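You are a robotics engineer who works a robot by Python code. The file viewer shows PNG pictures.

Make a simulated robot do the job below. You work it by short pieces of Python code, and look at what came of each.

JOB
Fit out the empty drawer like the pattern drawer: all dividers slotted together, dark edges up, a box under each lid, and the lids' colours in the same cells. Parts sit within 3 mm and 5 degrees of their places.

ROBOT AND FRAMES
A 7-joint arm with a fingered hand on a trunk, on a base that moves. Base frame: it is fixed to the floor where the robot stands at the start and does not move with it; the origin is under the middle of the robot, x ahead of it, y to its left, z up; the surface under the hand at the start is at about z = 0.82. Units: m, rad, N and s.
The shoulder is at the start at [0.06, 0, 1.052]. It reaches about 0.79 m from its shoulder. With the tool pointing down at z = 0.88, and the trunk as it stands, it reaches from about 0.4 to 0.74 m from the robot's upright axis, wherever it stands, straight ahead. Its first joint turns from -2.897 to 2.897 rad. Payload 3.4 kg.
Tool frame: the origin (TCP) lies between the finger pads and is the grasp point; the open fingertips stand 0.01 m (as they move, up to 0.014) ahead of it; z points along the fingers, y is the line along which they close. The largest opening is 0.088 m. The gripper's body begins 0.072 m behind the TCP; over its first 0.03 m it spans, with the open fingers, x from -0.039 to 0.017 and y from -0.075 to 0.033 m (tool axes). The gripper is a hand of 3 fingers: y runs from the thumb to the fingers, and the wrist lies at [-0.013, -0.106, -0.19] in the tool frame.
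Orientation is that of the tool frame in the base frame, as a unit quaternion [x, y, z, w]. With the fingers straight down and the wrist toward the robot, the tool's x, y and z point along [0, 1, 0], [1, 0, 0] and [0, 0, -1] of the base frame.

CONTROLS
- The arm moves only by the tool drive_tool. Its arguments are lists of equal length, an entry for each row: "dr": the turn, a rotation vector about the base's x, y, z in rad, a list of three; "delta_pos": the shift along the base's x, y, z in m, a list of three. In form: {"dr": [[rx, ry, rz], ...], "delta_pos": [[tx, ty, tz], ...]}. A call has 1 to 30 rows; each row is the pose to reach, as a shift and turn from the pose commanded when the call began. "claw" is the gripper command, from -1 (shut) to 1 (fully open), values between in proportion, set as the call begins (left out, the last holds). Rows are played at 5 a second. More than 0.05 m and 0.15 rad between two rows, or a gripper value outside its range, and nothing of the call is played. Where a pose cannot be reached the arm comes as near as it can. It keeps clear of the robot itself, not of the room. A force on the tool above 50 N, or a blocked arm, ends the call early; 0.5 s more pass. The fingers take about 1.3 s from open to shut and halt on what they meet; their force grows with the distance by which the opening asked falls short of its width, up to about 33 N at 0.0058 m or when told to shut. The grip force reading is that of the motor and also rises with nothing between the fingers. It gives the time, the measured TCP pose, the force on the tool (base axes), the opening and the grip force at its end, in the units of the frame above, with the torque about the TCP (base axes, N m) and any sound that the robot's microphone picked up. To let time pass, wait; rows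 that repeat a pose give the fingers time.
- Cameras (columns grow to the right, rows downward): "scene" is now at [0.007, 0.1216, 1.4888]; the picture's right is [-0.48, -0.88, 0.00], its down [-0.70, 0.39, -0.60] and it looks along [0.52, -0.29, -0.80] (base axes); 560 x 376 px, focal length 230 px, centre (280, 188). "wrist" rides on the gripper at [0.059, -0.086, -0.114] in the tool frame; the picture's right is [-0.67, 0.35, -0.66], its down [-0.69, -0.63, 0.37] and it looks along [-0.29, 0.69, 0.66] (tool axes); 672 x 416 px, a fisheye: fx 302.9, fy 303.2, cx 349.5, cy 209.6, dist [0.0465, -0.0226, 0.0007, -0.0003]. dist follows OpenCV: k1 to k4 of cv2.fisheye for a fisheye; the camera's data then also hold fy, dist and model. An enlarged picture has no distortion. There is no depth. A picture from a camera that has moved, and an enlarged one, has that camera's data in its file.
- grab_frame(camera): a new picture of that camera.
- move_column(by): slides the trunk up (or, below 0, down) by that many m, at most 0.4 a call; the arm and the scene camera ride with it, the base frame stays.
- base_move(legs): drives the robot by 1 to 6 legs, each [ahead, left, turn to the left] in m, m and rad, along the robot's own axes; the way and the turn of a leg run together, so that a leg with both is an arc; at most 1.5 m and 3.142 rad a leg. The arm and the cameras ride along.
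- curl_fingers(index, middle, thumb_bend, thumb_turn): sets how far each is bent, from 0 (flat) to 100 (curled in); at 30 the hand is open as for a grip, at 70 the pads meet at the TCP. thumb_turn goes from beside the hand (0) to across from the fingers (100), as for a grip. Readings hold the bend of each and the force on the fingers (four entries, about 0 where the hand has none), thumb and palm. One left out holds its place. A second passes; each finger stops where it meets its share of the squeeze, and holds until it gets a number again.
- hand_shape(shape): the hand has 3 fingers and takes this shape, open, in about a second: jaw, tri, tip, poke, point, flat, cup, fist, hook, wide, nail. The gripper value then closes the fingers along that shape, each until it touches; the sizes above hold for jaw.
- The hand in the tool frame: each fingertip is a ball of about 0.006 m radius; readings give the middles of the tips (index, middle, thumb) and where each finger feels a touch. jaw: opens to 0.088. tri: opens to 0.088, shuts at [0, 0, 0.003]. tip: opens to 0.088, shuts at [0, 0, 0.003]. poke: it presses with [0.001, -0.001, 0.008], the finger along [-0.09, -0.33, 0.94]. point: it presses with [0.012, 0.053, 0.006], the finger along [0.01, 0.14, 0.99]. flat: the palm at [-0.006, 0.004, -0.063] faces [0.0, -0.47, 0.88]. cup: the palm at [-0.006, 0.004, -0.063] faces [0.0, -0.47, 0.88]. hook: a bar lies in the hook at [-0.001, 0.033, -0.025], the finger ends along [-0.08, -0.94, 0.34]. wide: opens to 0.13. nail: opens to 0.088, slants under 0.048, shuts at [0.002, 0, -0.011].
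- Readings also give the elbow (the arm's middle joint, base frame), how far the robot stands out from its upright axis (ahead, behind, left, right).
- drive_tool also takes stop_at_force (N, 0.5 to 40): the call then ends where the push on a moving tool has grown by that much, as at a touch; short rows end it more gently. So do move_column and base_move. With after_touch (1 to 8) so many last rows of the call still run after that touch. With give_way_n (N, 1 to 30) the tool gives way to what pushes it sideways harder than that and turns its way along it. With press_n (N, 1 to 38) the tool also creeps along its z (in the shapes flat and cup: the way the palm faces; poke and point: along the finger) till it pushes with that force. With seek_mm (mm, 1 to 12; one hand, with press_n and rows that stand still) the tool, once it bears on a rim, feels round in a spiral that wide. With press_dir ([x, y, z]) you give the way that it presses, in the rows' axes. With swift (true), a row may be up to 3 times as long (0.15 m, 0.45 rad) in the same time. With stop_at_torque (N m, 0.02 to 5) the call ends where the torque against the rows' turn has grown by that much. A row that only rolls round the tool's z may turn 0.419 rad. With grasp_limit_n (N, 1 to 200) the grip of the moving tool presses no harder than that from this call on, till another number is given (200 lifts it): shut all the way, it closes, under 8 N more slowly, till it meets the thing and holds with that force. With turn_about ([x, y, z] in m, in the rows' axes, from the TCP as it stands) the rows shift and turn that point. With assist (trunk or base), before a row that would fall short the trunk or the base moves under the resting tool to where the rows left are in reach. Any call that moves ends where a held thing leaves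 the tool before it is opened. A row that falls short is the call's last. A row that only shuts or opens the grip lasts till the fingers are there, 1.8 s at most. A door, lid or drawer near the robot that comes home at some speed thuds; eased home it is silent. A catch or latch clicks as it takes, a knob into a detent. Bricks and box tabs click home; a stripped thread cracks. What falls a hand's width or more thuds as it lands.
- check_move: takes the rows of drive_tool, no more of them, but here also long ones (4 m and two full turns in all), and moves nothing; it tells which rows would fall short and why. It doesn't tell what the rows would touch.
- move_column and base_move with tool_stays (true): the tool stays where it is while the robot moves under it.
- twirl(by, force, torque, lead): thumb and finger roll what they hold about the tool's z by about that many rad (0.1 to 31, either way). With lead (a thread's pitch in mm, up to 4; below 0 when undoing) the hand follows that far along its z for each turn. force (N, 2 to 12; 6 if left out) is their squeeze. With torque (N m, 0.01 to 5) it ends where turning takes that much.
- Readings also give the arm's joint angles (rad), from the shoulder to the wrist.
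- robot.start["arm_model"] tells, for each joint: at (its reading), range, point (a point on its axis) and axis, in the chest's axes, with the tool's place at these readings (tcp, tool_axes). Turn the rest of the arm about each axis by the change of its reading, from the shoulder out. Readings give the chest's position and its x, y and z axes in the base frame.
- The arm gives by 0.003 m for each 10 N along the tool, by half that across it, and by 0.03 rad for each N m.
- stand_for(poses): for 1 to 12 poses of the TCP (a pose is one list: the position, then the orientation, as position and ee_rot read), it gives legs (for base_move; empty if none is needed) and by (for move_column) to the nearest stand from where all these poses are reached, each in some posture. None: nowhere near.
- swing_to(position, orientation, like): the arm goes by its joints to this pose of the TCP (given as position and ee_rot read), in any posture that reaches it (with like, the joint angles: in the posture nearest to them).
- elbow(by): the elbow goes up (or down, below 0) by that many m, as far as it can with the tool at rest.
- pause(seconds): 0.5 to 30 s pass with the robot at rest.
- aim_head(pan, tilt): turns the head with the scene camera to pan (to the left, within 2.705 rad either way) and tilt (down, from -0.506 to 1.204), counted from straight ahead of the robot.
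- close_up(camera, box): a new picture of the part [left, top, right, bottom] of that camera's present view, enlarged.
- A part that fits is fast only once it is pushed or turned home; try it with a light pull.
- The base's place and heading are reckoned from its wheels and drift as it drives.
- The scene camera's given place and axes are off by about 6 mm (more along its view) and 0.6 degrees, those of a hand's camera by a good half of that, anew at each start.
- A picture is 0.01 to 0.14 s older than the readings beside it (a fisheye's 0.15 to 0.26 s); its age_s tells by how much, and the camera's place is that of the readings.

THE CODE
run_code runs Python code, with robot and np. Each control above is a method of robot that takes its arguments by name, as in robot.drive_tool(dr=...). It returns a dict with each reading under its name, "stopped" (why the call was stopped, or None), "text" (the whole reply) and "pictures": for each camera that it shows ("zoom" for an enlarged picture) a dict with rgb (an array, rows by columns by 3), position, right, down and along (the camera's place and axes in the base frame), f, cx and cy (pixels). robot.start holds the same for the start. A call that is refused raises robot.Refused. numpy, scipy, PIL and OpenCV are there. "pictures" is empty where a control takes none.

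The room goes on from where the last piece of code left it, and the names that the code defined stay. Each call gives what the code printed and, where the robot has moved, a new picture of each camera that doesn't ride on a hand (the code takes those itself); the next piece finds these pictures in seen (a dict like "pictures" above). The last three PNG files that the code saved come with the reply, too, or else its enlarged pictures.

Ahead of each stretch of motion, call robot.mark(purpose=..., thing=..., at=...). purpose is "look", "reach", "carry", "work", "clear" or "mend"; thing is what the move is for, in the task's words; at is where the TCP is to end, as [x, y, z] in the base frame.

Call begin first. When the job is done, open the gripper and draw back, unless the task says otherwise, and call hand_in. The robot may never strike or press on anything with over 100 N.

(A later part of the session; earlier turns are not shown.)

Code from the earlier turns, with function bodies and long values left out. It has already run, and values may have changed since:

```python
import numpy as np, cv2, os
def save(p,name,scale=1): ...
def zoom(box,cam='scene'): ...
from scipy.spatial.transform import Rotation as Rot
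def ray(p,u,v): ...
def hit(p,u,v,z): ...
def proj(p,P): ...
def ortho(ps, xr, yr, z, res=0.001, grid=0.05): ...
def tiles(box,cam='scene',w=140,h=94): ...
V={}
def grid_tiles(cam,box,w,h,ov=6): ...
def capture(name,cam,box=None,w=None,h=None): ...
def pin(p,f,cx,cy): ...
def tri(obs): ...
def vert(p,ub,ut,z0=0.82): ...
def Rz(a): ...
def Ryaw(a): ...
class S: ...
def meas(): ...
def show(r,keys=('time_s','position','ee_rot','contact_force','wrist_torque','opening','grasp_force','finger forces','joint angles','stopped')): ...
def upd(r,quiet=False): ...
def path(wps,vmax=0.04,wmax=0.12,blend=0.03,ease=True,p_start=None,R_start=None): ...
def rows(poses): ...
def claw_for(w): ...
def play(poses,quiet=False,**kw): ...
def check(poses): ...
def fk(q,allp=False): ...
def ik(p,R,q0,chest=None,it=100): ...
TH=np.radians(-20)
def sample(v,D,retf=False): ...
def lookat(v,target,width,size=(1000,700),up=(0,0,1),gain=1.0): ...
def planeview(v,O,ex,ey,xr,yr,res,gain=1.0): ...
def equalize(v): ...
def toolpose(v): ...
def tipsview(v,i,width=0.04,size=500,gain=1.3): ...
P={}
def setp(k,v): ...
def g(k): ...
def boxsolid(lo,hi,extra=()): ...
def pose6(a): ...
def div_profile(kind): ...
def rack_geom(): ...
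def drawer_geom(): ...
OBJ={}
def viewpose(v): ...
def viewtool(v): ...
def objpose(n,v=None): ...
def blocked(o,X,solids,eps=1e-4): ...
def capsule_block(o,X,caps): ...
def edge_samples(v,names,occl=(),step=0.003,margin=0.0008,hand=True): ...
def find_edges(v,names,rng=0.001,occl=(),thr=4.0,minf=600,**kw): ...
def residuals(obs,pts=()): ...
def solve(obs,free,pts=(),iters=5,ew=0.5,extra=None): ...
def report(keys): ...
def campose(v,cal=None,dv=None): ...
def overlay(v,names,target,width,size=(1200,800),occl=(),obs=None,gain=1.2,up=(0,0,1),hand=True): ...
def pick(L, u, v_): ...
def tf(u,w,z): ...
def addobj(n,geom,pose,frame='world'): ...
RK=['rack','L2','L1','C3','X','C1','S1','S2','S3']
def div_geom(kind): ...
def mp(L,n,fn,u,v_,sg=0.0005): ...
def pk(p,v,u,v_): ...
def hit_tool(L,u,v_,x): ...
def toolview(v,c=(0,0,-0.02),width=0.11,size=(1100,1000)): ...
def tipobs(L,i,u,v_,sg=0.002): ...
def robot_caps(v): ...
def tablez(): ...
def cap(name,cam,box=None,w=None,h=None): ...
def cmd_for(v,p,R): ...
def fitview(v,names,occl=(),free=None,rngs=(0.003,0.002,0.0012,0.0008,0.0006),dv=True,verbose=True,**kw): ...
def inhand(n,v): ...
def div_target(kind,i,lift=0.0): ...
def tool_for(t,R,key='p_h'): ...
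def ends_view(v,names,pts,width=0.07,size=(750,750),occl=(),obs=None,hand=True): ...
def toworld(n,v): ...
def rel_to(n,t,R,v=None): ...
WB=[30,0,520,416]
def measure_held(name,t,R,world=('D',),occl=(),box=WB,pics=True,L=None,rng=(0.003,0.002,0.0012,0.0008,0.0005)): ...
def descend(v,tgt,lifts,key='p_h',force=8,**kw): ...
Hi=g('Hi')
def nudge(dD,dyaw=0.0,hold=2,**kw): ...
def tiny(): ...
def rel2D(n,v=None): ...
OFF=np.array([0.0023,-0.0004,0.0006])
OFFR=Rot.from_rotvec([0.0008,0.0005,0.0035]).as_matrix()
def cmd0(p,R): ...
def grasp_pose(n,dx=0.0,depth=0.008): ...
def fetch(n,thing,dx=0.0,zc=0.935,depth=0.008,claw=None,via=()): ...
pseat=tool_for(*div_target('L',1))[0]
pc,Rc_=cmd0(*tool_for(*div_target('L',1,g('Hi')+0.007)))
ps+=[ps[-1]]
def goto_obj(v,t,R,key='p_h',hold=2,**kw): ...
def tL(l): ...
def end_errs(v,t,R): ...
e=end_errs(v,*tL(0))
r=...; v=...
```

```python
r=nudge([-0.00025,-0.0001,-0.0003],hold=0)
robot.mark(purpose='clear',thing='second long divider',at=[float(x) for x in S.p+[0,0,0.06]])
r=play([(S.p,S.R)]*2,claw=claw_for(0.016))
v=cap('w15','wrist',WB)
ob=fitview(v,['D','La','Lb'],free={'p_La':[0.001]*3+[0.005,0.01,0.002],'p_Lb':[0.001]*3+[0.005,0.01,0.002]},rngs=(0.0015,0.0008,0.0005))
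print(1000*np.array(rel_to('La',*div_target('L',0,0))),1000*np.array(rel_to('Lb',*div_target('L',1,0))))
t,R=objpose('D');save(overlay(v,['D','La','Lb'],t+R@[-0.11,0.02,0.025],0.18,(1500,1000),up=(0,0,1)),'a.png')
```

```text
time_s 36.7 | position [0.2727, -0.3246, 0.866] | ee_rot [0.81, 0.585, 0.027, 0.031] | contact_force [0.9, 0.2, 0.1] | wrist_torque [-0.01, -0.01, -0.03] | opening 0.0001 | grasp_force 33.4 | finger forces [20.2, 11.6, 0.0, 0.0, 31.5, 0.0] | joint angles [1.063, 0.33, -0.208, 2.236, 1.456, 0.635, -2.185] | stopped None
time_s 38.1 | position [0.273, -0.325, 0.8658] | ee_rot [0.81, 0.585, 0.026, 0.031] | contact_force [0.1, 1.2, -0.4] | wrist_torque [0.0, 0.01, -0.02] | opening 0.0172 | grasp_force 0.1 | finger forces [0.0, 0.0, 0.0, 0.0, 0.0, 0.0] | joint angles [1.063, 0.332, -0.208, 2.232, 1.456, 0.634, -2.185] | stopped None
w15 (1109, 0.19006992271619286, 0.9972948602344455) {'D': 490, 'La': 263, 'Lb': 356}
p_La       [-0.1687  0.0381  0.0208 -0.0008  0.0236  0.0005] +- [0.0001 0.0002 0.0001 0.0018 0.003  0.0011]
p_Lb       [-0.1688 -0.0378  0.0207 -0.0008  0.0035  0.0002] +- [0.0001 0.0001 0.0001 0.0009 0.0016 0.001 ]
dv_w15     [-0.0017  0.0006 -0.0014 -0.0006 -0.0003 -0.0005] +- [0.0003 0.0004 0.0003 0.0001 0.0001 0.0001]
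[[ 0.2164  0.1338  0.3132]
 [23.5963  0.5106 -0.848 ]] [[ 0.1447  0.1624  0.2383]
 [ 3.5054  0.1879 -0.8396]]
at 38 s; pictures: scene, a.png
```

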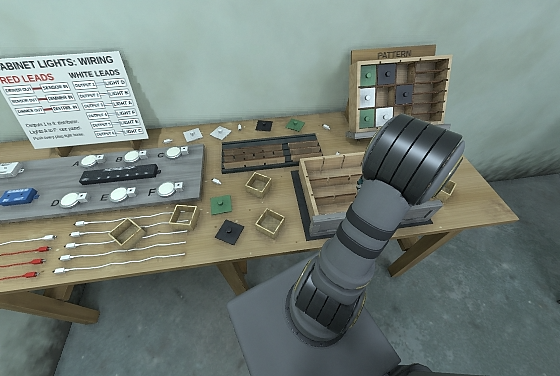

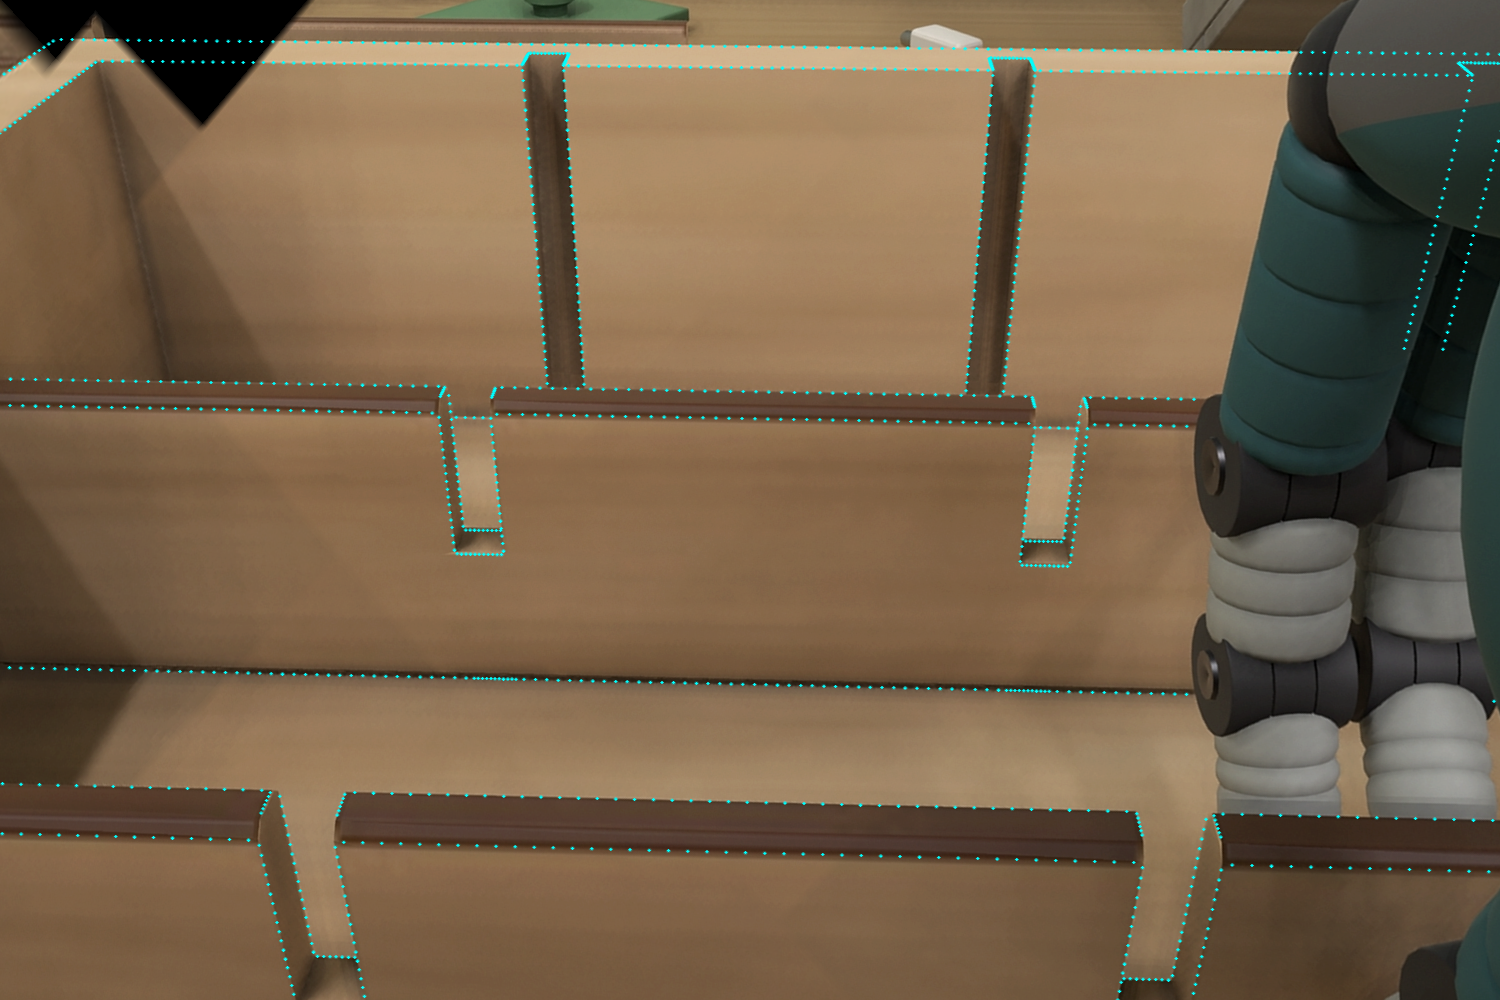

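```python
P['p_La'][:]=[-0.1687,0.03805,0.0206,-0.001,0.003,0.0004]
RZ90=Rz(np.pi/2)
def div_target(kind,i,lift=0.0):
    t,R=objpose('D');z=g('Hi')-g('H')-lift+0.0002
    if kind=='L': return t+R@[-g('gx1')+g('Ls1')-g('LL')/2,(0.5-i)*g('pitchy'),z],R
    if kind in'CX': return t+R@[-g('gx1')-i*g('pitch')+0.00015,0.0001,z],R@RZ90
r=fetch('C3','first cross divider')
v=cap('w16','wrist',WB)
RK.remove('C3');ob=fitview(v,RK,occl=['C3'])
addobj('h',lambda:div_geom('C'),inhand('C3',v),'tool');print(P['p_h'])
ob=fitview(v,['h'],occl=RK,free={'p_h':[0.002]*3+[0.01,0.03,0.01]},dv=False)
save(v['full'],'a.png',1.3)
P['p_h'][[1,3,4,5]]=[0.002,0.018,0.08,0.0]
def carry_cross_path(i,kind='C'):
    pc,Rc_=cmd0(*tool_for(*div_target(kind,i,g('Hi')+0.005)))
    mid=Rot.from_rotvec(Rot.from_matrix(Rc_@S.R.T).as_rotvec()*0.1).as_matrix()@S.R
    ps=path([(S.p+[0,0,0.06],S.R),(np.r_[S.p[:2]+[-0.015,0],0.968],mid),(np.r_[pc[:2],0.972],Rc_),(pc,Rc_)],vmax=0.03,wmax=0.13,blend=0.015)
    return ps+[ps[-1]]
ps=carry_cross_path(0);print(len(ps),check(ps)[:300])
print(np.array([np.r_[Rz(-TH)@p,np.degrees(np.arctan2(R[1,1],R[0,1]))] for p,R in ps]))
```

```text
20 every row is in reach
fingertips at the last pose, as now bent (base frame): [[0.668, -0.101, 0.857], [0.663, -0.115, 0.858], [0.639, -0.096, 0.859]]
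time_s 42.9 | position [0.6553, -0.102, 0.8613] | ee_rot [0.821, 0.572, -0.003, 0.002] | contact_force [0.3, 0.5, 0.0] | wrist_torque [-0.01, 0.02, 0.01] | opening 0.0172 | grasp_force 0.1 | finger forces [0.1, 0.1, 0.1, 0.1, 0.1, 0.1] | joint angles [-0.154, 0.918, -0.483, 1.302, 0.506, 0.382, -0.094] | stopped None
time_s 44.4 | position [0.6556, -0.102, 0.8612] | ee_rot [0.819, 0.573, -0.003, 0.001] | contact_force [1.0, -0.2, 0.3] | wrist_torque [-0.01, -0.03, -0.01] | opening 0.0 | grasp_force 32.9 | finger forces [19.7, 11.0, 0.0, 0.0, 30.1, 0.0] | joint angles [-0.154, 0.918, -0.482, 1.302, 0.506, 0.382, -0.096] | stopped None
OFF by [ 0.0039 -0.001   0.001 ]
time_s: 44.4
position: [0.6556, -0.102, 0.8612]
ee_rot: [0.819, 0.573, -0.003, 0.001]
contact_force: [1.0, -0.2, 0.3]
mean force: [0.05, 0.04, -0.03]
wrist_torque: [-0.01, -0.03, -0.01]
opening: 0.0
grasp_force: 32.9
shape: jaw
bend: [71.0, 70.0, 68.0, 100.0]
finger forces: [19.7, 11.0, 0.0, 0.0, 30.1, 0.0]
fingertips: [[0.0055, 0.0052, 0.0029], [-0.0115, 0.0056, 0.0025], [-0.0004, -0.0062, 0.0021]]
touch: [[0.0046, 0.0024, 0.0029], [-0.0106, 0.0018, 0.0031], [0.0002, -0.0041, 0.0017]]
joint angles: [-0.154, 0.918, -0.482, 1.302, 0.506, 0.382, -0.096]
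elbow: [0.2835, 0.0222, 1.1841]
joints all
[[0.0046, 0.0024, 0.0029], [-0.0106, 0.0018, 0.0031], [0.0002, -0.0041, 0.0017]] [[0.0055, 0.0052, 0.0029], [-0.0115, 0.0056, 0.0025], [-0.0004, -0.0062, 0.0021]]
w16 (788, 0.30303170078351815, 0.9670050761421319) {'rack': 187, 'X': 348, 'C1': 120, 'S2': 41, 'S3': 92}
dv_w16     [-0.0024 -0.0024 -0.0021  0.0001  0.0011 -0.0004] +- [0.0003 0.0005 0.0002 0.0001 0.0001 0.0001]
[-0.0002 -0.0001 -0.0093 -0.0013  0.0028  0.0056]
w16 (160, 0.31073419123057244, 0.99375) {'h': 160}
p_h        [-0.0002  0.0007 -0.0098  0.0002  0.0223  0.0019] +- [0.0001 0.0002 0.0002 0.0012 0.0068 0.0016]
19 every row is in reach
fingertips at the last pose, as now bent (base frame): [[0.347, -0.255, 0.934], [0.332, -0.25, 0.934], [0.347, -0.242, 0.934]]
[[   0.6469    0.128     0.8729  -20.2773]
 [   0.6469    0.128     0.8955  -20.2773]
 [   0.6453    0.1274    0.9236  -21.3237]
 [   0.638     0.1247    0.9506  -25.9359]
 [   0.6238    0.1133    0.9681  -32.3723]
 [   0.6044    0.0928    0.9685  -39.2431]
 [   0.5851    0.0723    0.9688  -46.1061]
 [   0.5657    0.0518    0.9692  -52.9693]
 [   0.5463    0.0314    0.9695  -59.8332]
 [   0.527     0.0109    0.9699  -66.6986]
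 [   0.5076   -0.0096    0.9702  -73.5661]
 [   0.4883   -0.0301    0.9706  -80.4363]
 [   0.4689   -0.0506    0.9709  -87.3097]
 [   0.4496   -0.0711    0.9712  -94.1867]
 [   0.4302   -0.0916    0.9716 -101.0677]
 [   0.4111   -0.1117    0.9695 -107.8537]
 [   0.4071   -0.116     0.9489 -109.2681]
 [   0.4071   -0.116     0.9362 -109.2681]
 [   0.4071   -0.116     0.9362 -109.2681]]
at 44 s; pictures: scene, a.png
```

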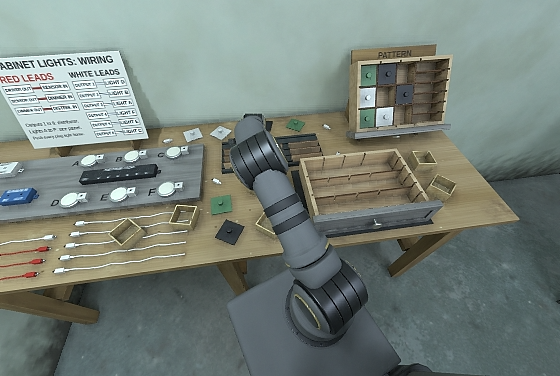

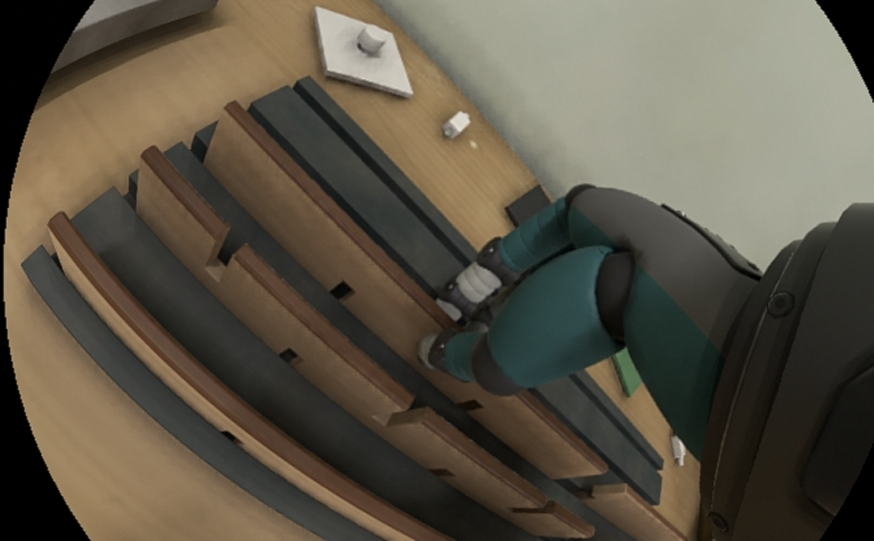

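```python
def play(poses,quiet=False,**kw):
    for i in range(0,len(poses),30):
        ch=poses[i:i+30]
        r=robot.drive_tool(**rows(ch),**kw);upd(r,quiet)
        if r['stopped']:
            S.p,S.R=meas();S.p=S.p-OFF;print('STOPPED',r['stopped']);return r
        S.p,S.R=ch[-1][0].copy(),ch[-1][1].copy()
        e=np.linalg.norm(meas()[0]-OFF-S.p);er=Rot.from_matrix(meas()[1]@S.R.T).magnitude()
        if e>0.004 or er>0.025: print('OFF by',meas()[0]-S.p,er);print(r['text'][-400:])
    return r
tC=lambda l:div_target('C',0,l)
robot.mark(purpose='carry',thing='first cross divider',at=[float(x) for x in tool_for(*tC(0))[0]])
r=play(ps);print(r['touch'],r['fingertips'])
v=measure_held('w17',*tC(Hi),world=('D','La','Lb'),rng=(0.005,0.003,0.002,0.0012,0.0008,0.0005));save(v['full'],'b.png',1.5)
```

```text
time_s 48.6 | position [0.3445, -0.2478, 0.9371] | ee_rot [0.985, -0.167, -0.011, 0.039] | contact_force [0.2, 0.4, -0.5] | wrist_torque [0.02, 0.01, 0.01] | opening 0.0 | grasp_force 33.0 | finger forces [19.2, 10.7, 0.0, 0.0, 30.2, 0.0] | joint angles [-0.824, 0.918, -1.511, 2.1, 0.298, 0.782, 1.159] | stopped None
[[0.005, 0.0022, 0.0027], [-0.0095, 0.0016, 0.0032], [0.0003, -0.0034, 0.0021]] [[0.0055, 0.0052, 0.0029], [-0.0097, 0.005, 0.0021], [-0.0004, -0.0062, 0.0021]]
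w17 (1317, 0.2986387975915256, 0.9946848899012908) {'D': 855, 'La': 291, 'Lb': 171}
dv_w17     [ 0.0007 -0.0005  0.0014  0.0023 -0.0005  0.0008] +- [0.0003 0.0004 0.0002 0.0001 0.0001 0.0001]
w17 (245, 0.18471980279692596, 0.9918367346938776) {'h': 245}
p_h        [ 0.      0.0011 -0.0092  0.0051  0.063  -0.0151] +- [0.0001 0.0001 0.0001 0.001  0.0021 0.0014]
rel (array([ 0.0022, -0.0016, -0.0045]), array([-0.0194, -0.02  , -0.007 ]))
+x end top [ 2.1843 -2.3948 -2.2411] bottom [ 1.2842 -1.5146 -2.2587] mm
-x end top [ 2.2358 -0.8304 -6.838 ] bottom [ 1.3357  0.0498 -6.8556] mm
at 49 s; pictures: scene, a.png, b.png
```

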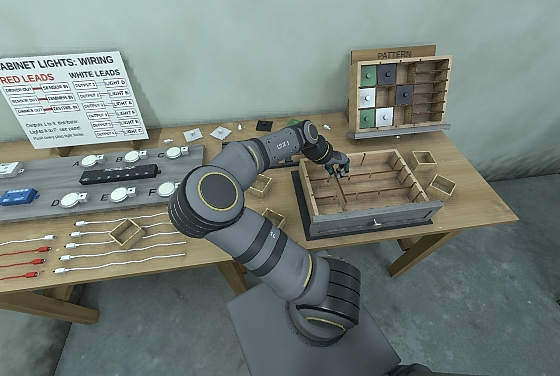

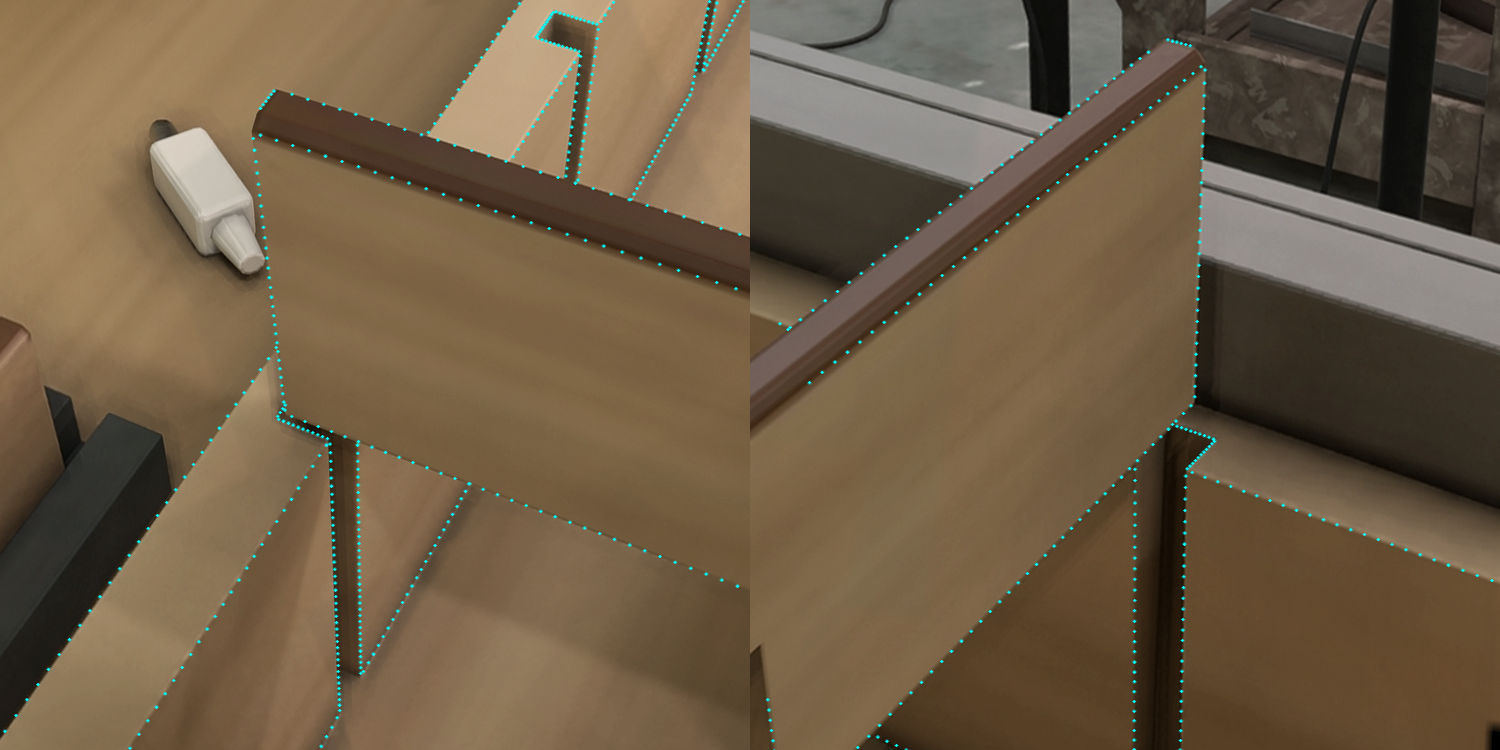

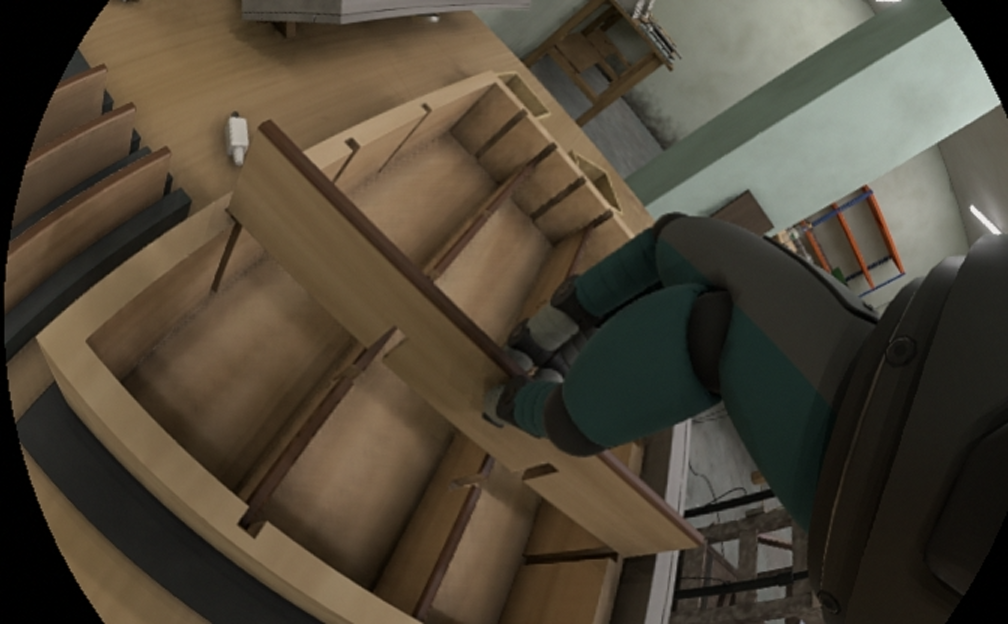

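```python
FL=[0.0004,0.0004,0.0002,0.002,0.005,0.0005]
def refit_world(v,names,occl=('h',),rngs=(0.0008,0.0005),verbose=True):
    ob=fitview(v,['D']+list(names),occl=list(occl),free={'p_'+n:FL for n in names},rngs=rngs,verbose=verbose);return ob
ob=refit_world(V['w17'],['La','Lb'])
def enter(v,tgt,stop=0.0245):
    e=end_errs(v,*tgt(Hi));top=-e[:,2].mean()
    lifts=[Hi+max(top*0.7,0.003),Hi+0.002,Hi+0.001,Hi-0.001,Hi-0.004]+list(np.arange(Hi-0.009,stop+0.002,-0.005))+[stop]*3
    return descend(v,tgt,lifts,force=6)
r=enter(V['w17'],tC);print(r.get('mean force'),r['touch'])
v=measure_held('w18',*tC(0.0245),world=('D','La','Lb'),pics=False)
ob=refit_world(v,['La','Lb'])
print(1000*np.array(rel_to('h',*tC(0.0245),v)))
def crossings(v,names=('La','Lb')):
    t,R=objpose('h',v)
    return ends_view(v,['h','D']+list(names),[t+R@[s*0.038,0,0.033] for s in(1,-1)],0.045)
save(crossings(v),'a.png')
```

```text
w17 (1342, 0.22284213677661968, 0.996274217585693) {'D': 870, 'La': 300, 'Lb': 172}
p_La       [-0.1686  0.0379  0.0207 -0.0005  0.0034  0.0004] +- [0.0002 0.     0.0002 0.0003 0.0016 0.0005]
p_Lb       [-0.1687 -0.0379  0.0207 -0.0008 -0.001   0.0002] +- [0.0001 0.0001 0.0002 0.0005 0.0021 0.0005]
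dv_w17     [ 0.0006 -0.0009  0.0014  0.0022 -0.0004  0.0008] +- [0.0003 0.0005 0.0002 0.0001 0.0001 0.0001]
time_s 51.9 | position [0.3419, -0.2492, 0.8913] | ee_rot [0.985, -0.172, 0.003, 0.03] | contact_force [0.0, 0.7, -1.0] | wrist_torque [0.01, 0.03, 0.0] | opening 0.0001 | grasp_force 32.9 | finger forces [19.2, 11.9, 0.0, 0.1, 31.3, 0.0] | joint angles [-0.752, 0.948, -1.379, 2.147, 0.372, 0.656, 1.19] | stopped None
[0.22, 0.15, -0.53] [[0.0057, 0.0024, 0.0023], [-0.0105, 0.0019, 0.0023], [-0.0012, -0.0039, 0.002]]
w18 (717, 0.7401540883085606, 0.8772663877266388) {'D': 420, 'La': 204, 'Lb': 93}
dv_w18     [-0.0018  0.004  -0.01    0.0045 -0.0007 -0.0003] +- [0.0003 0.0005 0.0002 0.0001 0.0001 0.0001]
w18 (185, 0.162292874892176, 1.0) {'h': 185}
p_h        [ 0.      0.0009 -0.0093  0.0038  0.0647 -0.0292] +- [0.0001 0.0002 0.0002 0.0019 0.0025 0.0025]
rel (array([-0.0003,  0.0002,  0.0013]), array([ 0.0018, -0.0133,  0.0081]))
+x end top [-0.2899  1.1277  2.7914] bottom [-0.8907  1.0446  2.7873] mm
-x end top [-0.2621 -0.7171 -0.2593] bottom [-0.8629 -0.8001 -0.2634] mm
w18 (742, 0.645100252596178, 0.9137466307277629) {'D': 442, 'La': 201, 'Lb': 99}
p_La       [-0.1684  0.038   0.0207 -0.001  -0.0038  0.0004] +- [0.0002 0.0001 0.0002 0.0005 0.0022 0.0005]
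p_Lb       [-0.1687 -0.0378  0.0207 -0.0028  0.0003  0.0003] +- [0.0002 0.0002 0.0002 0.0008 0.0029 0.0005]
dv_w18     [-0.0009  0.003  -0.0099  0.0046 -0.0006  0.0002] +- [0.0003 0.0005 0.0003 0.0001 0.0001 0.0001]
[[ -0.1088  -0.009    0.8991]
 [  2.9848 -12.6226   7.9867]]
at 52 s; pictures: scene, a.png
```

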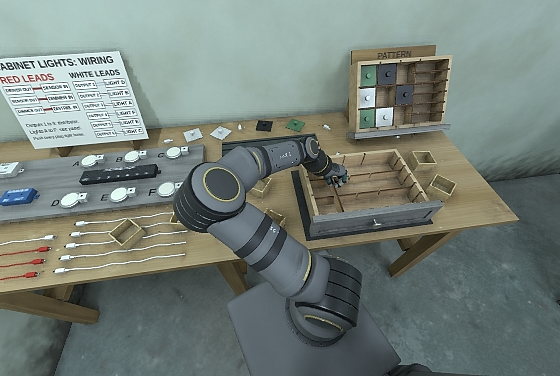

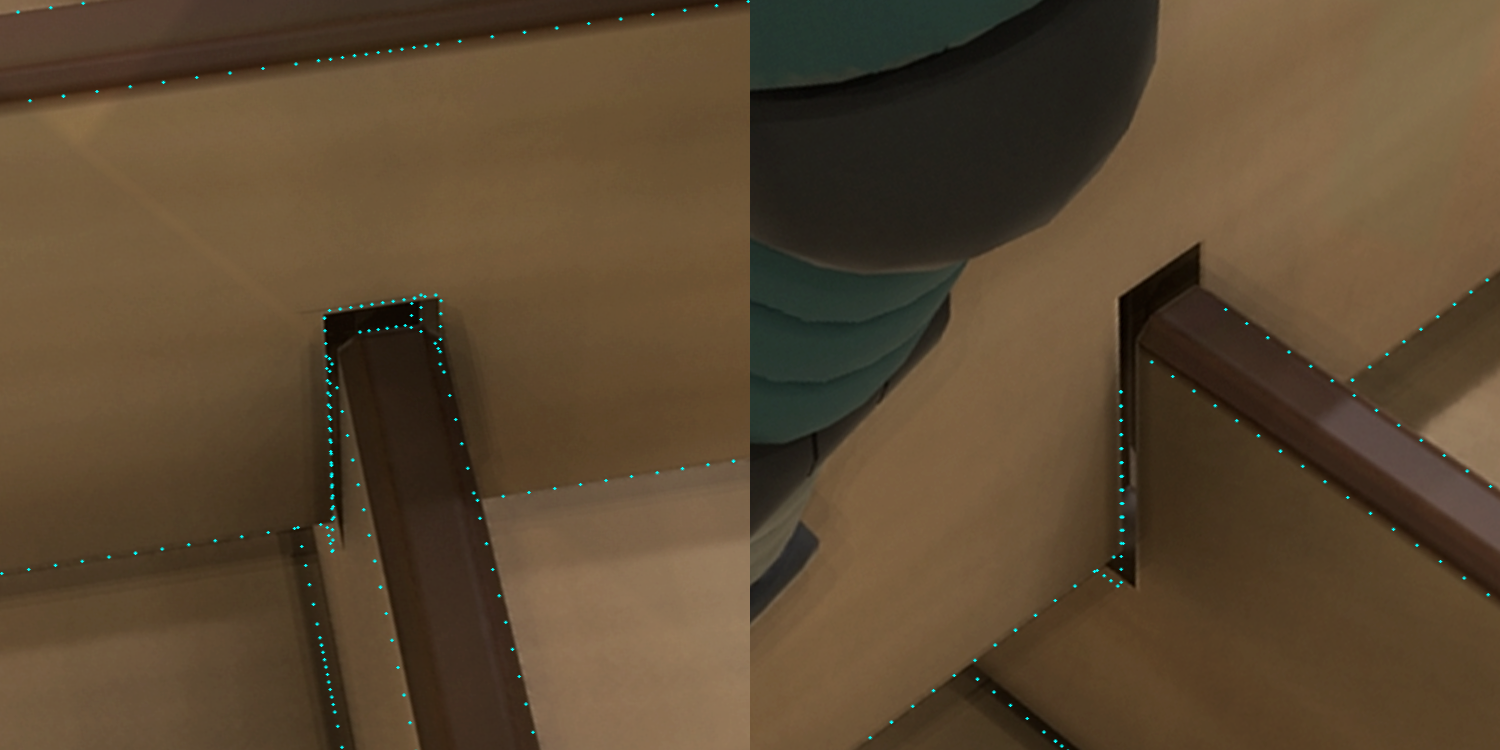

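```python
def init_dv(v,ref=None):
    cp,cR=v['cmd']
    if ref is None: p=cp+OFF;R=OFFR@cR
    else:
        o,Rt=viewtool(ref);p=cp+(o-ref['cmd'][0]);R=Rt@ref['cmd'][1].T@cR
    o,Rr=toolpose(v);Rd=R@Rr.T;c=v['full']['position']
    return np.r_[Rot.from_matrix(Rd).as_rotvec(),p-c-Rd@(o-c)]
def score(ob):
    r=residuals(ob);return float(np.exp(-0.5*(r/0.4)**2).sum())
def robust_fit(v,names,occl=(),ref=None,extra_starts=0):
    k='dv_'+v['name'];starts=[(init_dv(v,ref),(0.0015,0.001,0.0007,0.0005)),(init_dv(v,ref),(0.003,0.002,0.0012,0.0008,0.0005)),(np.zeros(6),(0.003,0.002,0.0012,0.0008,0.0005))]
    rs=np.random.RandomState(0)
    starts+=[(init_dv(v,ref)+rs.randn(6)*[.003,.003,.003,.001,.001,.001],(0.002,0.0012,0.0008,0.0005)) for _ in range(extra_starts)]
    best=None
    for s,rn in starts:
        P[k][:]=s;ob=fitview(v,names,occl=occl,rngs=rn,verbose=False);sc=score(ob);m=np.median(np.abs(residuals(ob)))
        print('   start',round(sc),round(m,3),P[k])
        if best is None or sc>best[0]: best=(sc,P[k].copy(),ob,m)
        if m<0.24 and not extra_starts: break
    P[k][:]=best[1];return best[2]
P['p_La'][:]=[-0.1687,0.03795,0.0207,-0.0005,0.003,0.0004];P['p_Lb'][:]=[-0.16875,-0.0379,0.0207,-0.0008,0.001,0.0002]
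v=V['w18'];ob=robust_fit(v,['D','La','Lb'],['h'],V['w17'],3)
print(1000*np.array(rel_to('h',*tC(0.0245),v)));print(1000*end_errs(v,*tC(0.0245)))
t,R=objpose('h',v)
save(overlay(v,['h','D','La','Lb'],t+R@[0.03,-0.04,0.04],0.36,(1500,1100),obs=ob,up=R[:,1],gain=1.5),'b.png')
save(crossings(v),'a.png')
```

```text
start 916 0.255 [-0.0007 -0.0005 -0.0002  0.0039 -0.0005  0.0008]
   start 915 0.256 [-0.0007 -0.0005 -0.0002  0.0039 -0.0005  0.0008]
   start 254 0.748 [-0.0017  0.0037 -0.0098  0.0045 -0.0007 -0.0002]
   start 532 0.376 [-0.0009 -0.0011 -0.0002  0.0057  0.0047  0.0009]
   start 915 0.255 [-0.0007 -0.0005 -0.0002  0.0039 -0.0005  0.0008]
   start 916 0.255 [-0.0007 -0.0005 -0.0002  0.0039 -0.0005  0.0008]
[[ 0.3964  0.4649  0.6316]
 [ 4.3406 -9.4258 -1.6981]]
[[-0.0344  0.0727  1.7075]
 [-0.0239  0.4661 -0.4492]]
at 52 s; pictures: b.png, a.png
```

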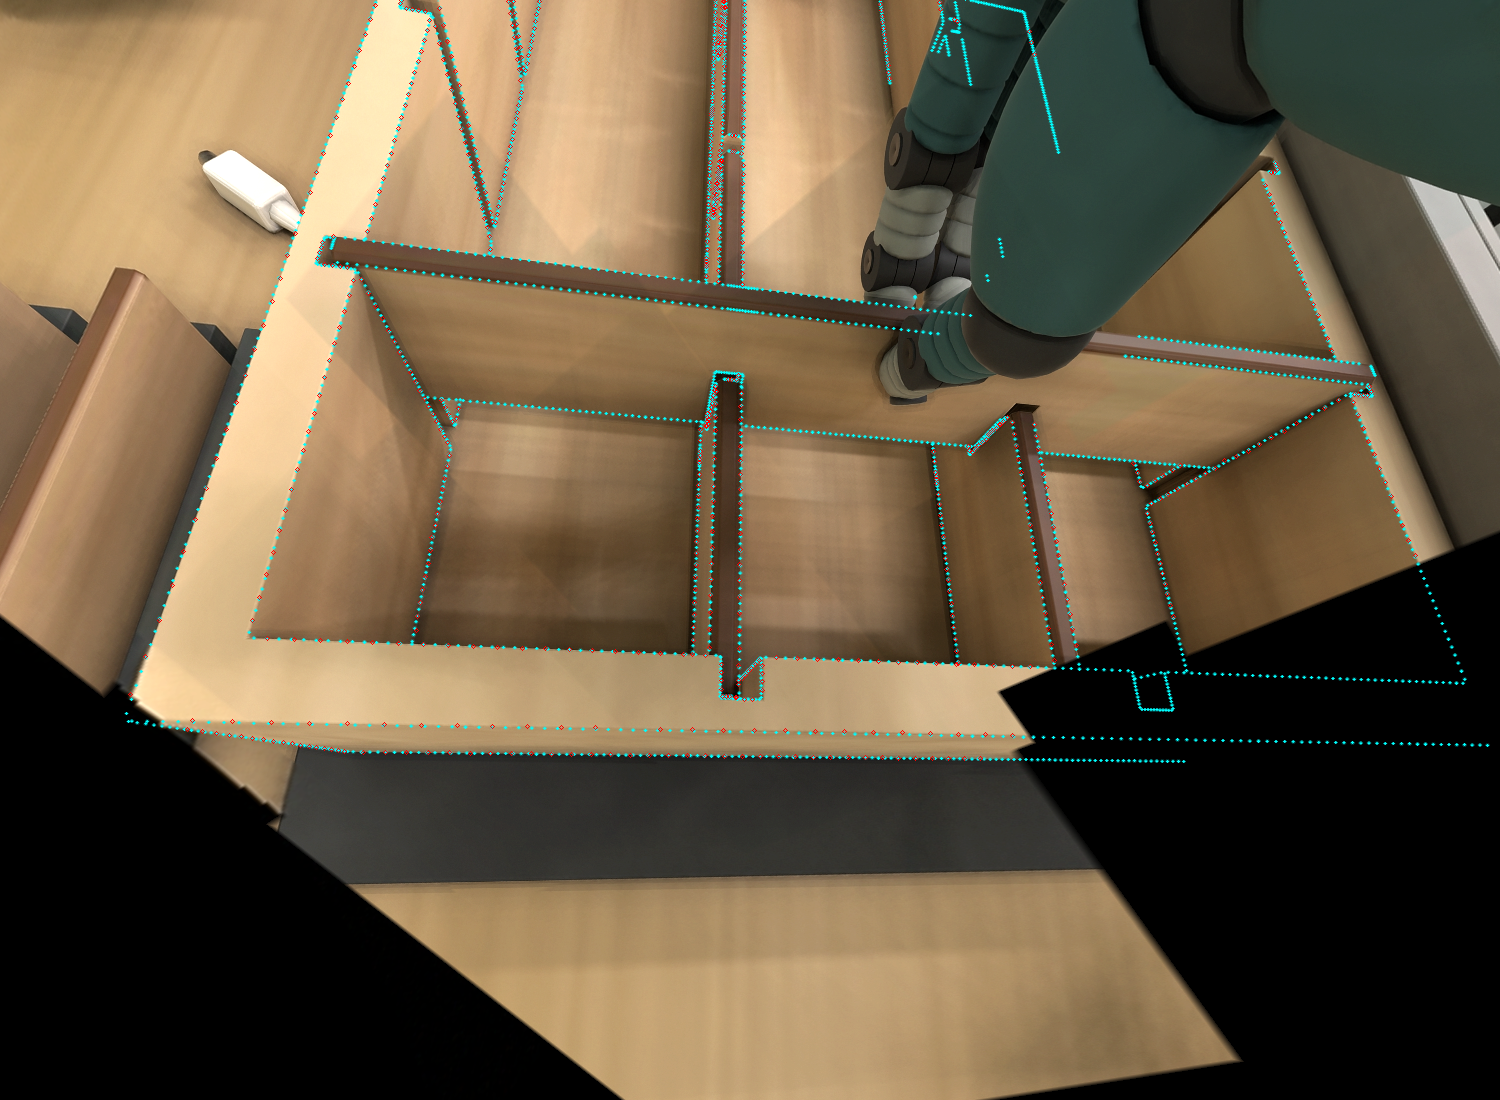

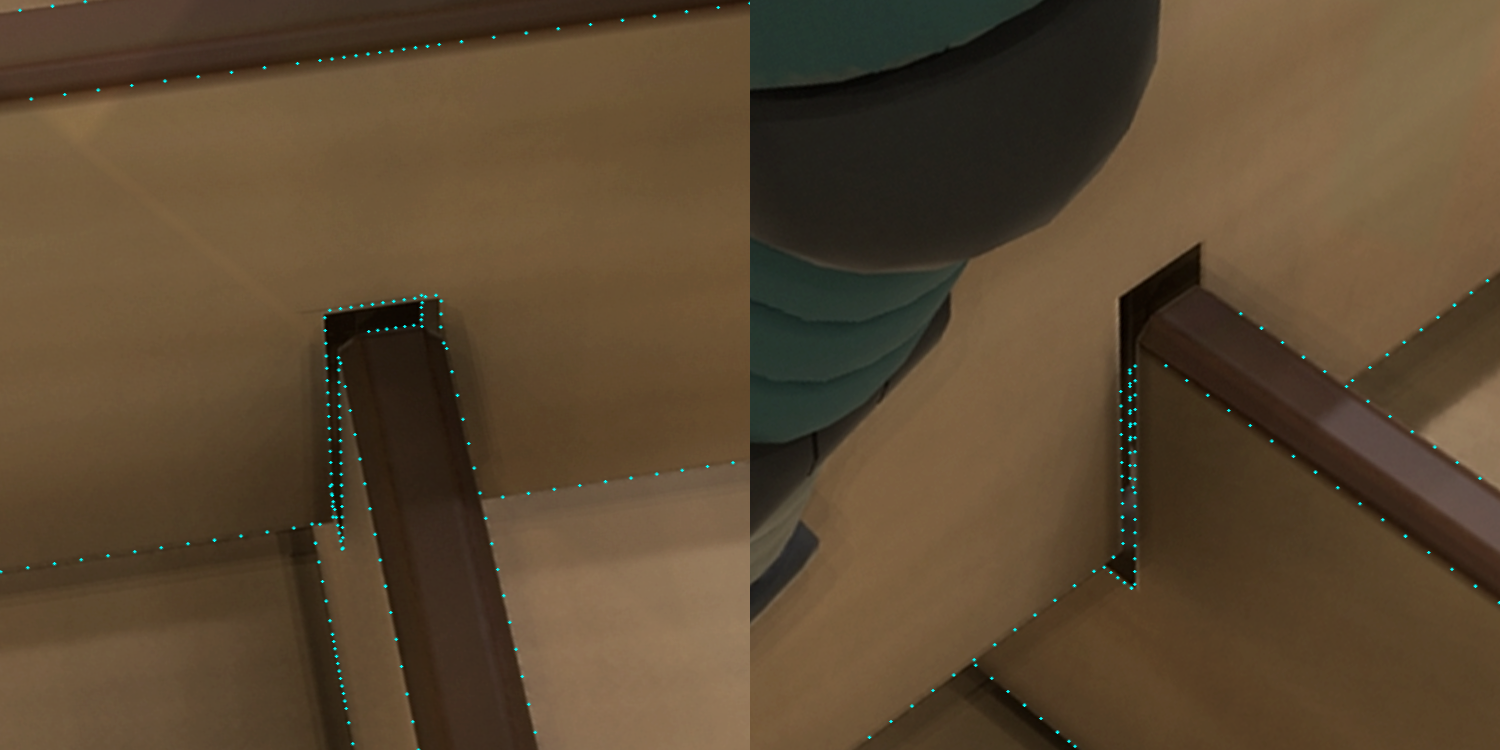

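```python
def seat(v,tgt,l0,extra=0.0006,force=5):
    """translation only: centre the slots' middle on the target, then go down"""
    t,R=tgt(l0);a,A_=objpose('h',v);e=R.T@(a+A_@[0,0,0.033]-t)-[0,0,0.033];print('corr mm',-1000*e)
    base=S.p-R@[e[0],e[1],0];l=l0-e[2]
    ls=[l,l-0.001,l-0.0022,l-0.0035,l-0.005]+list(np.arange(l-0.009,0.003,-0.004))+[0.002,0.0005,-extra,-extra,-extra]
    return play([(base+[0,0,x-l],S.R) for x in ls],stop_at_force=force)
def measure_held(name,t,R,world=('D',),occl=(),box=WB,pics=True,ref=None,rng=(0.002,0.0012,0.0008,0.0005)):
    v=cap(name,'wrist',box)
    ob=robust_fit(v,list(world),['h']+list(occl),ref)
    p0=P['p_h'].copy();best=None
    for rn in([(0.001,0.0007,0.0005),rng]):
        P['p_h'][:]=p0;o2=fitview(v,['h'],occl=list(world)+list(occl),free={'p_h':[0.002]*3+[0.02,0.05,0.03]},dv=False,rngs=rn,verbose=False);sc=score(o2)
        if best is None or sc>best[0]: best=(sc,P['p_h'].copy(),o2)
    P['p_h'][:]=best[1];o2=best[2];print('held',round(best[0]),len(residuals(o2)),np.median(np.abs(residuals(o2))).round(3),P['p_h'])
    v['obs']=ob+o2;v['p_h']=P['p_h'].copy()
    a,A_=objpose('h',v);pr=OBJ['h']['geom']()[0];x0=pr[0][1][3];x1=-pr[-1][1][0]
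    print('rel mm/mrad',1000*np.array(rel_to('h',t,R,v)).ravel());print('bottom ends mm',1000*end_errs(v,t,R).ravel())
    if pics: save(ends_view(v,['h']+list(world),[a+A_@[x0-0.01,0,0.035],a+A_@[x1+0.01,0,0.035]],0.08),'a.png')
    return v
r=seat(V['w18'],tC,0.0245);print(r.get('mean force'))
v=measure_held('w19',*tC(0),world=('D','La','Lb'),pics=False,ref=V['w18'])
save(v['full'],'b.png',1.5)
```

```text
corr mm [-0.0852 -0.3219 -0.6298]
time_s 54.7 | position [0.3425, -0.249, 0.8662] | ee_rot [0.985, -0.172, 0.003, 0.03] | contact_force [-0.6, -1.5, 0.2] | wrist_torque [-0.02, -0.03, 0.01] | opening 0.0001 | grasp_force 32.7 | finger forces [19.7, 12.4, 0.0, 0.1, 31.0, 0.1] | joint angles [-0.714, 0.981, -1.306, 2.15, 0.407, 0.606, 1.21] | stopped None
[0.22, -1.21, 0.31]
   start 880 0.298 [ 0.0005  0.0001  0.0009  0.0028 -0.0019  0.0001]
   start 879 0.296 [ 0.0005  0.0001  0.0009  0.0028 -0.0019  0.0001]
   start 160 1.077 [-0.0055 -0.0206  0.002  -0.0018 -0.      0.0025]
held 123 160 0.168 [-0.0001  0.0009 -0.0094  0.005   0.0614 -0.0177]
rel mm/mrad [-0.1299 -0.2193 -0.0609  0.7683  0.9043 -0.4666]
bottom ends mm [-0.0892 -0.3073 -0.1645 -0.089  -0.2006  0.0425]
at 55 s; pictures: scene, b.png
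```

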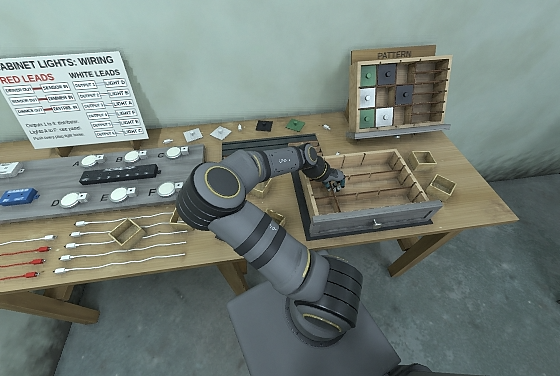

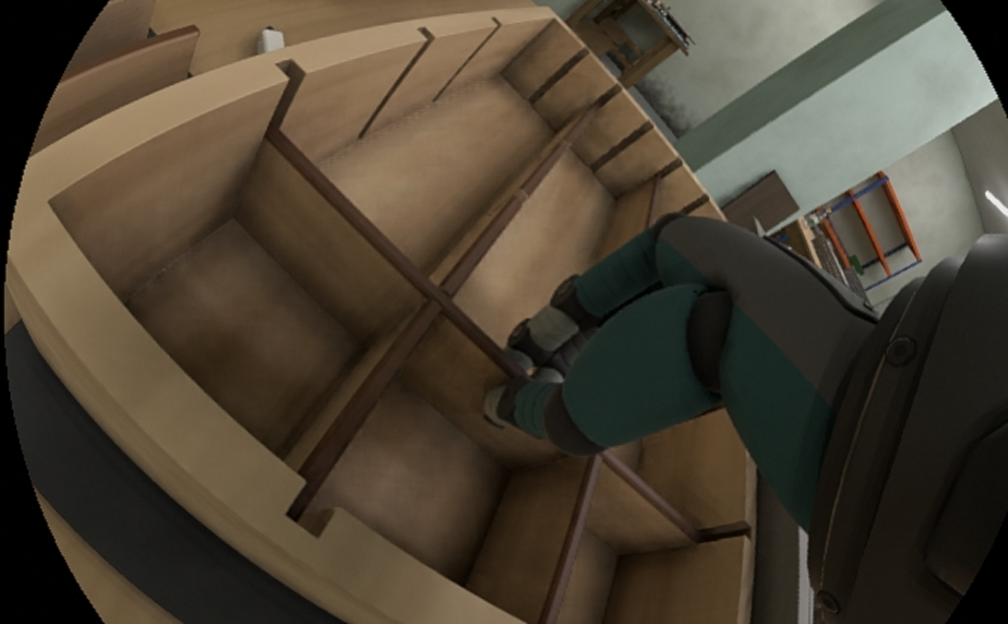

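```python
addobj('Ca',lambda:div_geom('C'),rel2D('h',V['w19']),'D');print(P['p_Ca'])
def release(thing,w=0.016):
    robot.mark(purpose='clear',thing=thing,at=[float(x) for x in S.p+[0,0,0.06]])
    return play([(S.p,S.R)],claw=claw_for(w),quiet=True)
release('first cross divider')
r=fetch('X','cross divider with top slots',dx=-0.015)
def grabbed(name,n,kind):
    v=cap(name,'wrist',WB)
    RK.remove(n);ob=robust_fit(v,RK,[n])
    addobj('h',lambda:div_geom(kind),inhand(n,v),'tool');print(P['p_h'])
    ob=fitview(v,['h'],occl=RK,free={'p_h':[0.002]*3+[0.01,0.03,0.01]},dv=False,rngs=(0.002,0.0012,0.0008,0.0005))
    save(v['full'],'c.png',1.0);return v
v=grabbed('w20','X','X')
ok=r['grasp_force']>25 and abs(P['p_h'][0]-0.015)<0.004
if ok:
    P['p_h'][[1,3,4,5]]=[0.0015,0.012,0.07,-0.005]
    tX=lambda l:div_target('X',2,l)
    ps=carry_cross_path(2,'X');c=check(ps);print(len(ps),c[:200])
    if c.startswith('every'):
        robot.mark(purpose='carry',thing='cross divider with top slots',at=[float(x) for x in tool_for(*tX(0))[0]])
        r=play(ps);print(r['touch'],r['fingertips'])
        v=measure_held('w21',*tX(Hi),world=('D','La','Lb','Ca'),rng=(0.005,0.003,0.002,0.0012,0.0008,0.0005));save(v['full'],'b.png',1.5)
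```

```text
[-0.0727 -0.      0.0206  1.5703  0.0008  0.0009]
20 every row is in reach
fingertips at the last pose, as now bent (base frame): [[0.631, -0.104, 0.857], [0.626, -0.118, 0.858], [0.602, -0.098, 0.859]]
time_s 60.3 | position [0.6158, -0.1033, 0.8611] | ee_rot [0.82, 0.572, -0.002, 0.0] | contact_force [0.1, 0.0, 0.8] | wrist_torque [0.03, 0.02, 0.03] | opening 0.0162 | grasp_force 0.1 | finger forces [0.0, 0.0, 0.0, 0.0, 0.0, 0.0] | joint angles [-0.093, 0.763, -0.36, 1.538, 0.354, 0.257, -0.052] | stopped None
time_s 61.5 | position [0.6158, -0.1033, 0.8609] | ee_rot [0.82, 0.572, -0.002, 0.0] | contact_force [0.8, -0.2, -1.0] | wrist_torque [0.04, -0.02, 0.0] | opening 0.0002 | grasp_force 32.8 | finger forces [18.5, 8.1, 0.0, 0.0, 25.8, 0.1] | joint angles [-0.093, 0.763, -0.36, 1.538, 0.354, 0.257, -0.052] | stopped None
[[0.0058, 0.0024, 0.0031], [-0.0108, 0.0019, 0.0035], [0.0002, -0.0041, 0.0019]] [[0.0056, 0.0042, 0.0038], [-0.011, 0.0054, 0.0027], [0.0, -0.0082, 0.002]]
   start 449 0.267 [-0.0017 -0.0024 -0.0002 -0.0004 -0.0001  0.0018]
   start 449 0.269 [-0.0017 -0.0024 -0.0002 -0.0004 -0.0001  0.0018]
   start 449 0.268 [-0.0017 -0.0024 -0.0002 -0.0004 -0.0001  0.0018]
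[ 0.0151  0.0011 -0.0088 -0.0035  0.0003  0.0019]
w20 (264, 0.7197135325059169, 0.9090909090909091) {'h': 264}
p_h        [ 0.0152  0.     -0.0102 -0.0014  0.0381  0.0001] +- [0.0001 0.0001 0.0001 0.0014 0.0057 0.0017]
22 every row is in reach
fingertips at the last pose, as now bent (base frame): [[0.282, -0.393, 0.933], [0.265, -0.388, 0.934], [0.28, -0.379, 0.934]]
time_s 66.2 | position [0.2768, -0.3871, 0.9368] | ee_rot [0.985, -0.168, -0.005, 0.033] | contact_force [1.2, 0.5, 0.3] | wrist_torque [0.01, 0.01, 0.01] | opening 0.0002 | grasp_force 33.2 | finger forces [21.2, 10.3, 0.0, 0.1, 31.5, 0.0] | joint angles [-0.241, 0.728, -1.316, 1.993, 0.183, 0.522, 0.925] | stopped None
[[0.0049, 0.0017, 0.0047], [-0.01, 0.002, 0.0021], [-0.0002, -0.0047, 0.0022]] [[0.0055, 0.0043, 0.0039], [-0.0096, 0.0059, 0.0027], [-0.0003, -0.0062, 0.0023]]
   start 675 0.324 [ 0.0004  0.0014 -0.0007  0.0047 -0.0009  0.0036]
   start 675 0.327 [ 0.0004  0.0014 -0.0007  0.0047 -0.0009  0.0036]
   start 242 0.693 [-0.0049 -0.0036 -0.0039  0.0033  0.0006  0.0032]
held 284 399 0.228 [ 0.0156  0.0009 -0.0087 -0.01    0.0592 -0.0424]
rel mm/mrad [  2.0472  -0.3936  -6.2415  -8.8536 -41.189  -20.8301]
bottom ends mm [  0.0714  -2.3372  -1.5585   0.3151   2.3874 -11.0045]
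at 66 s; pictures: scene, c.png, a.png, b.png
```

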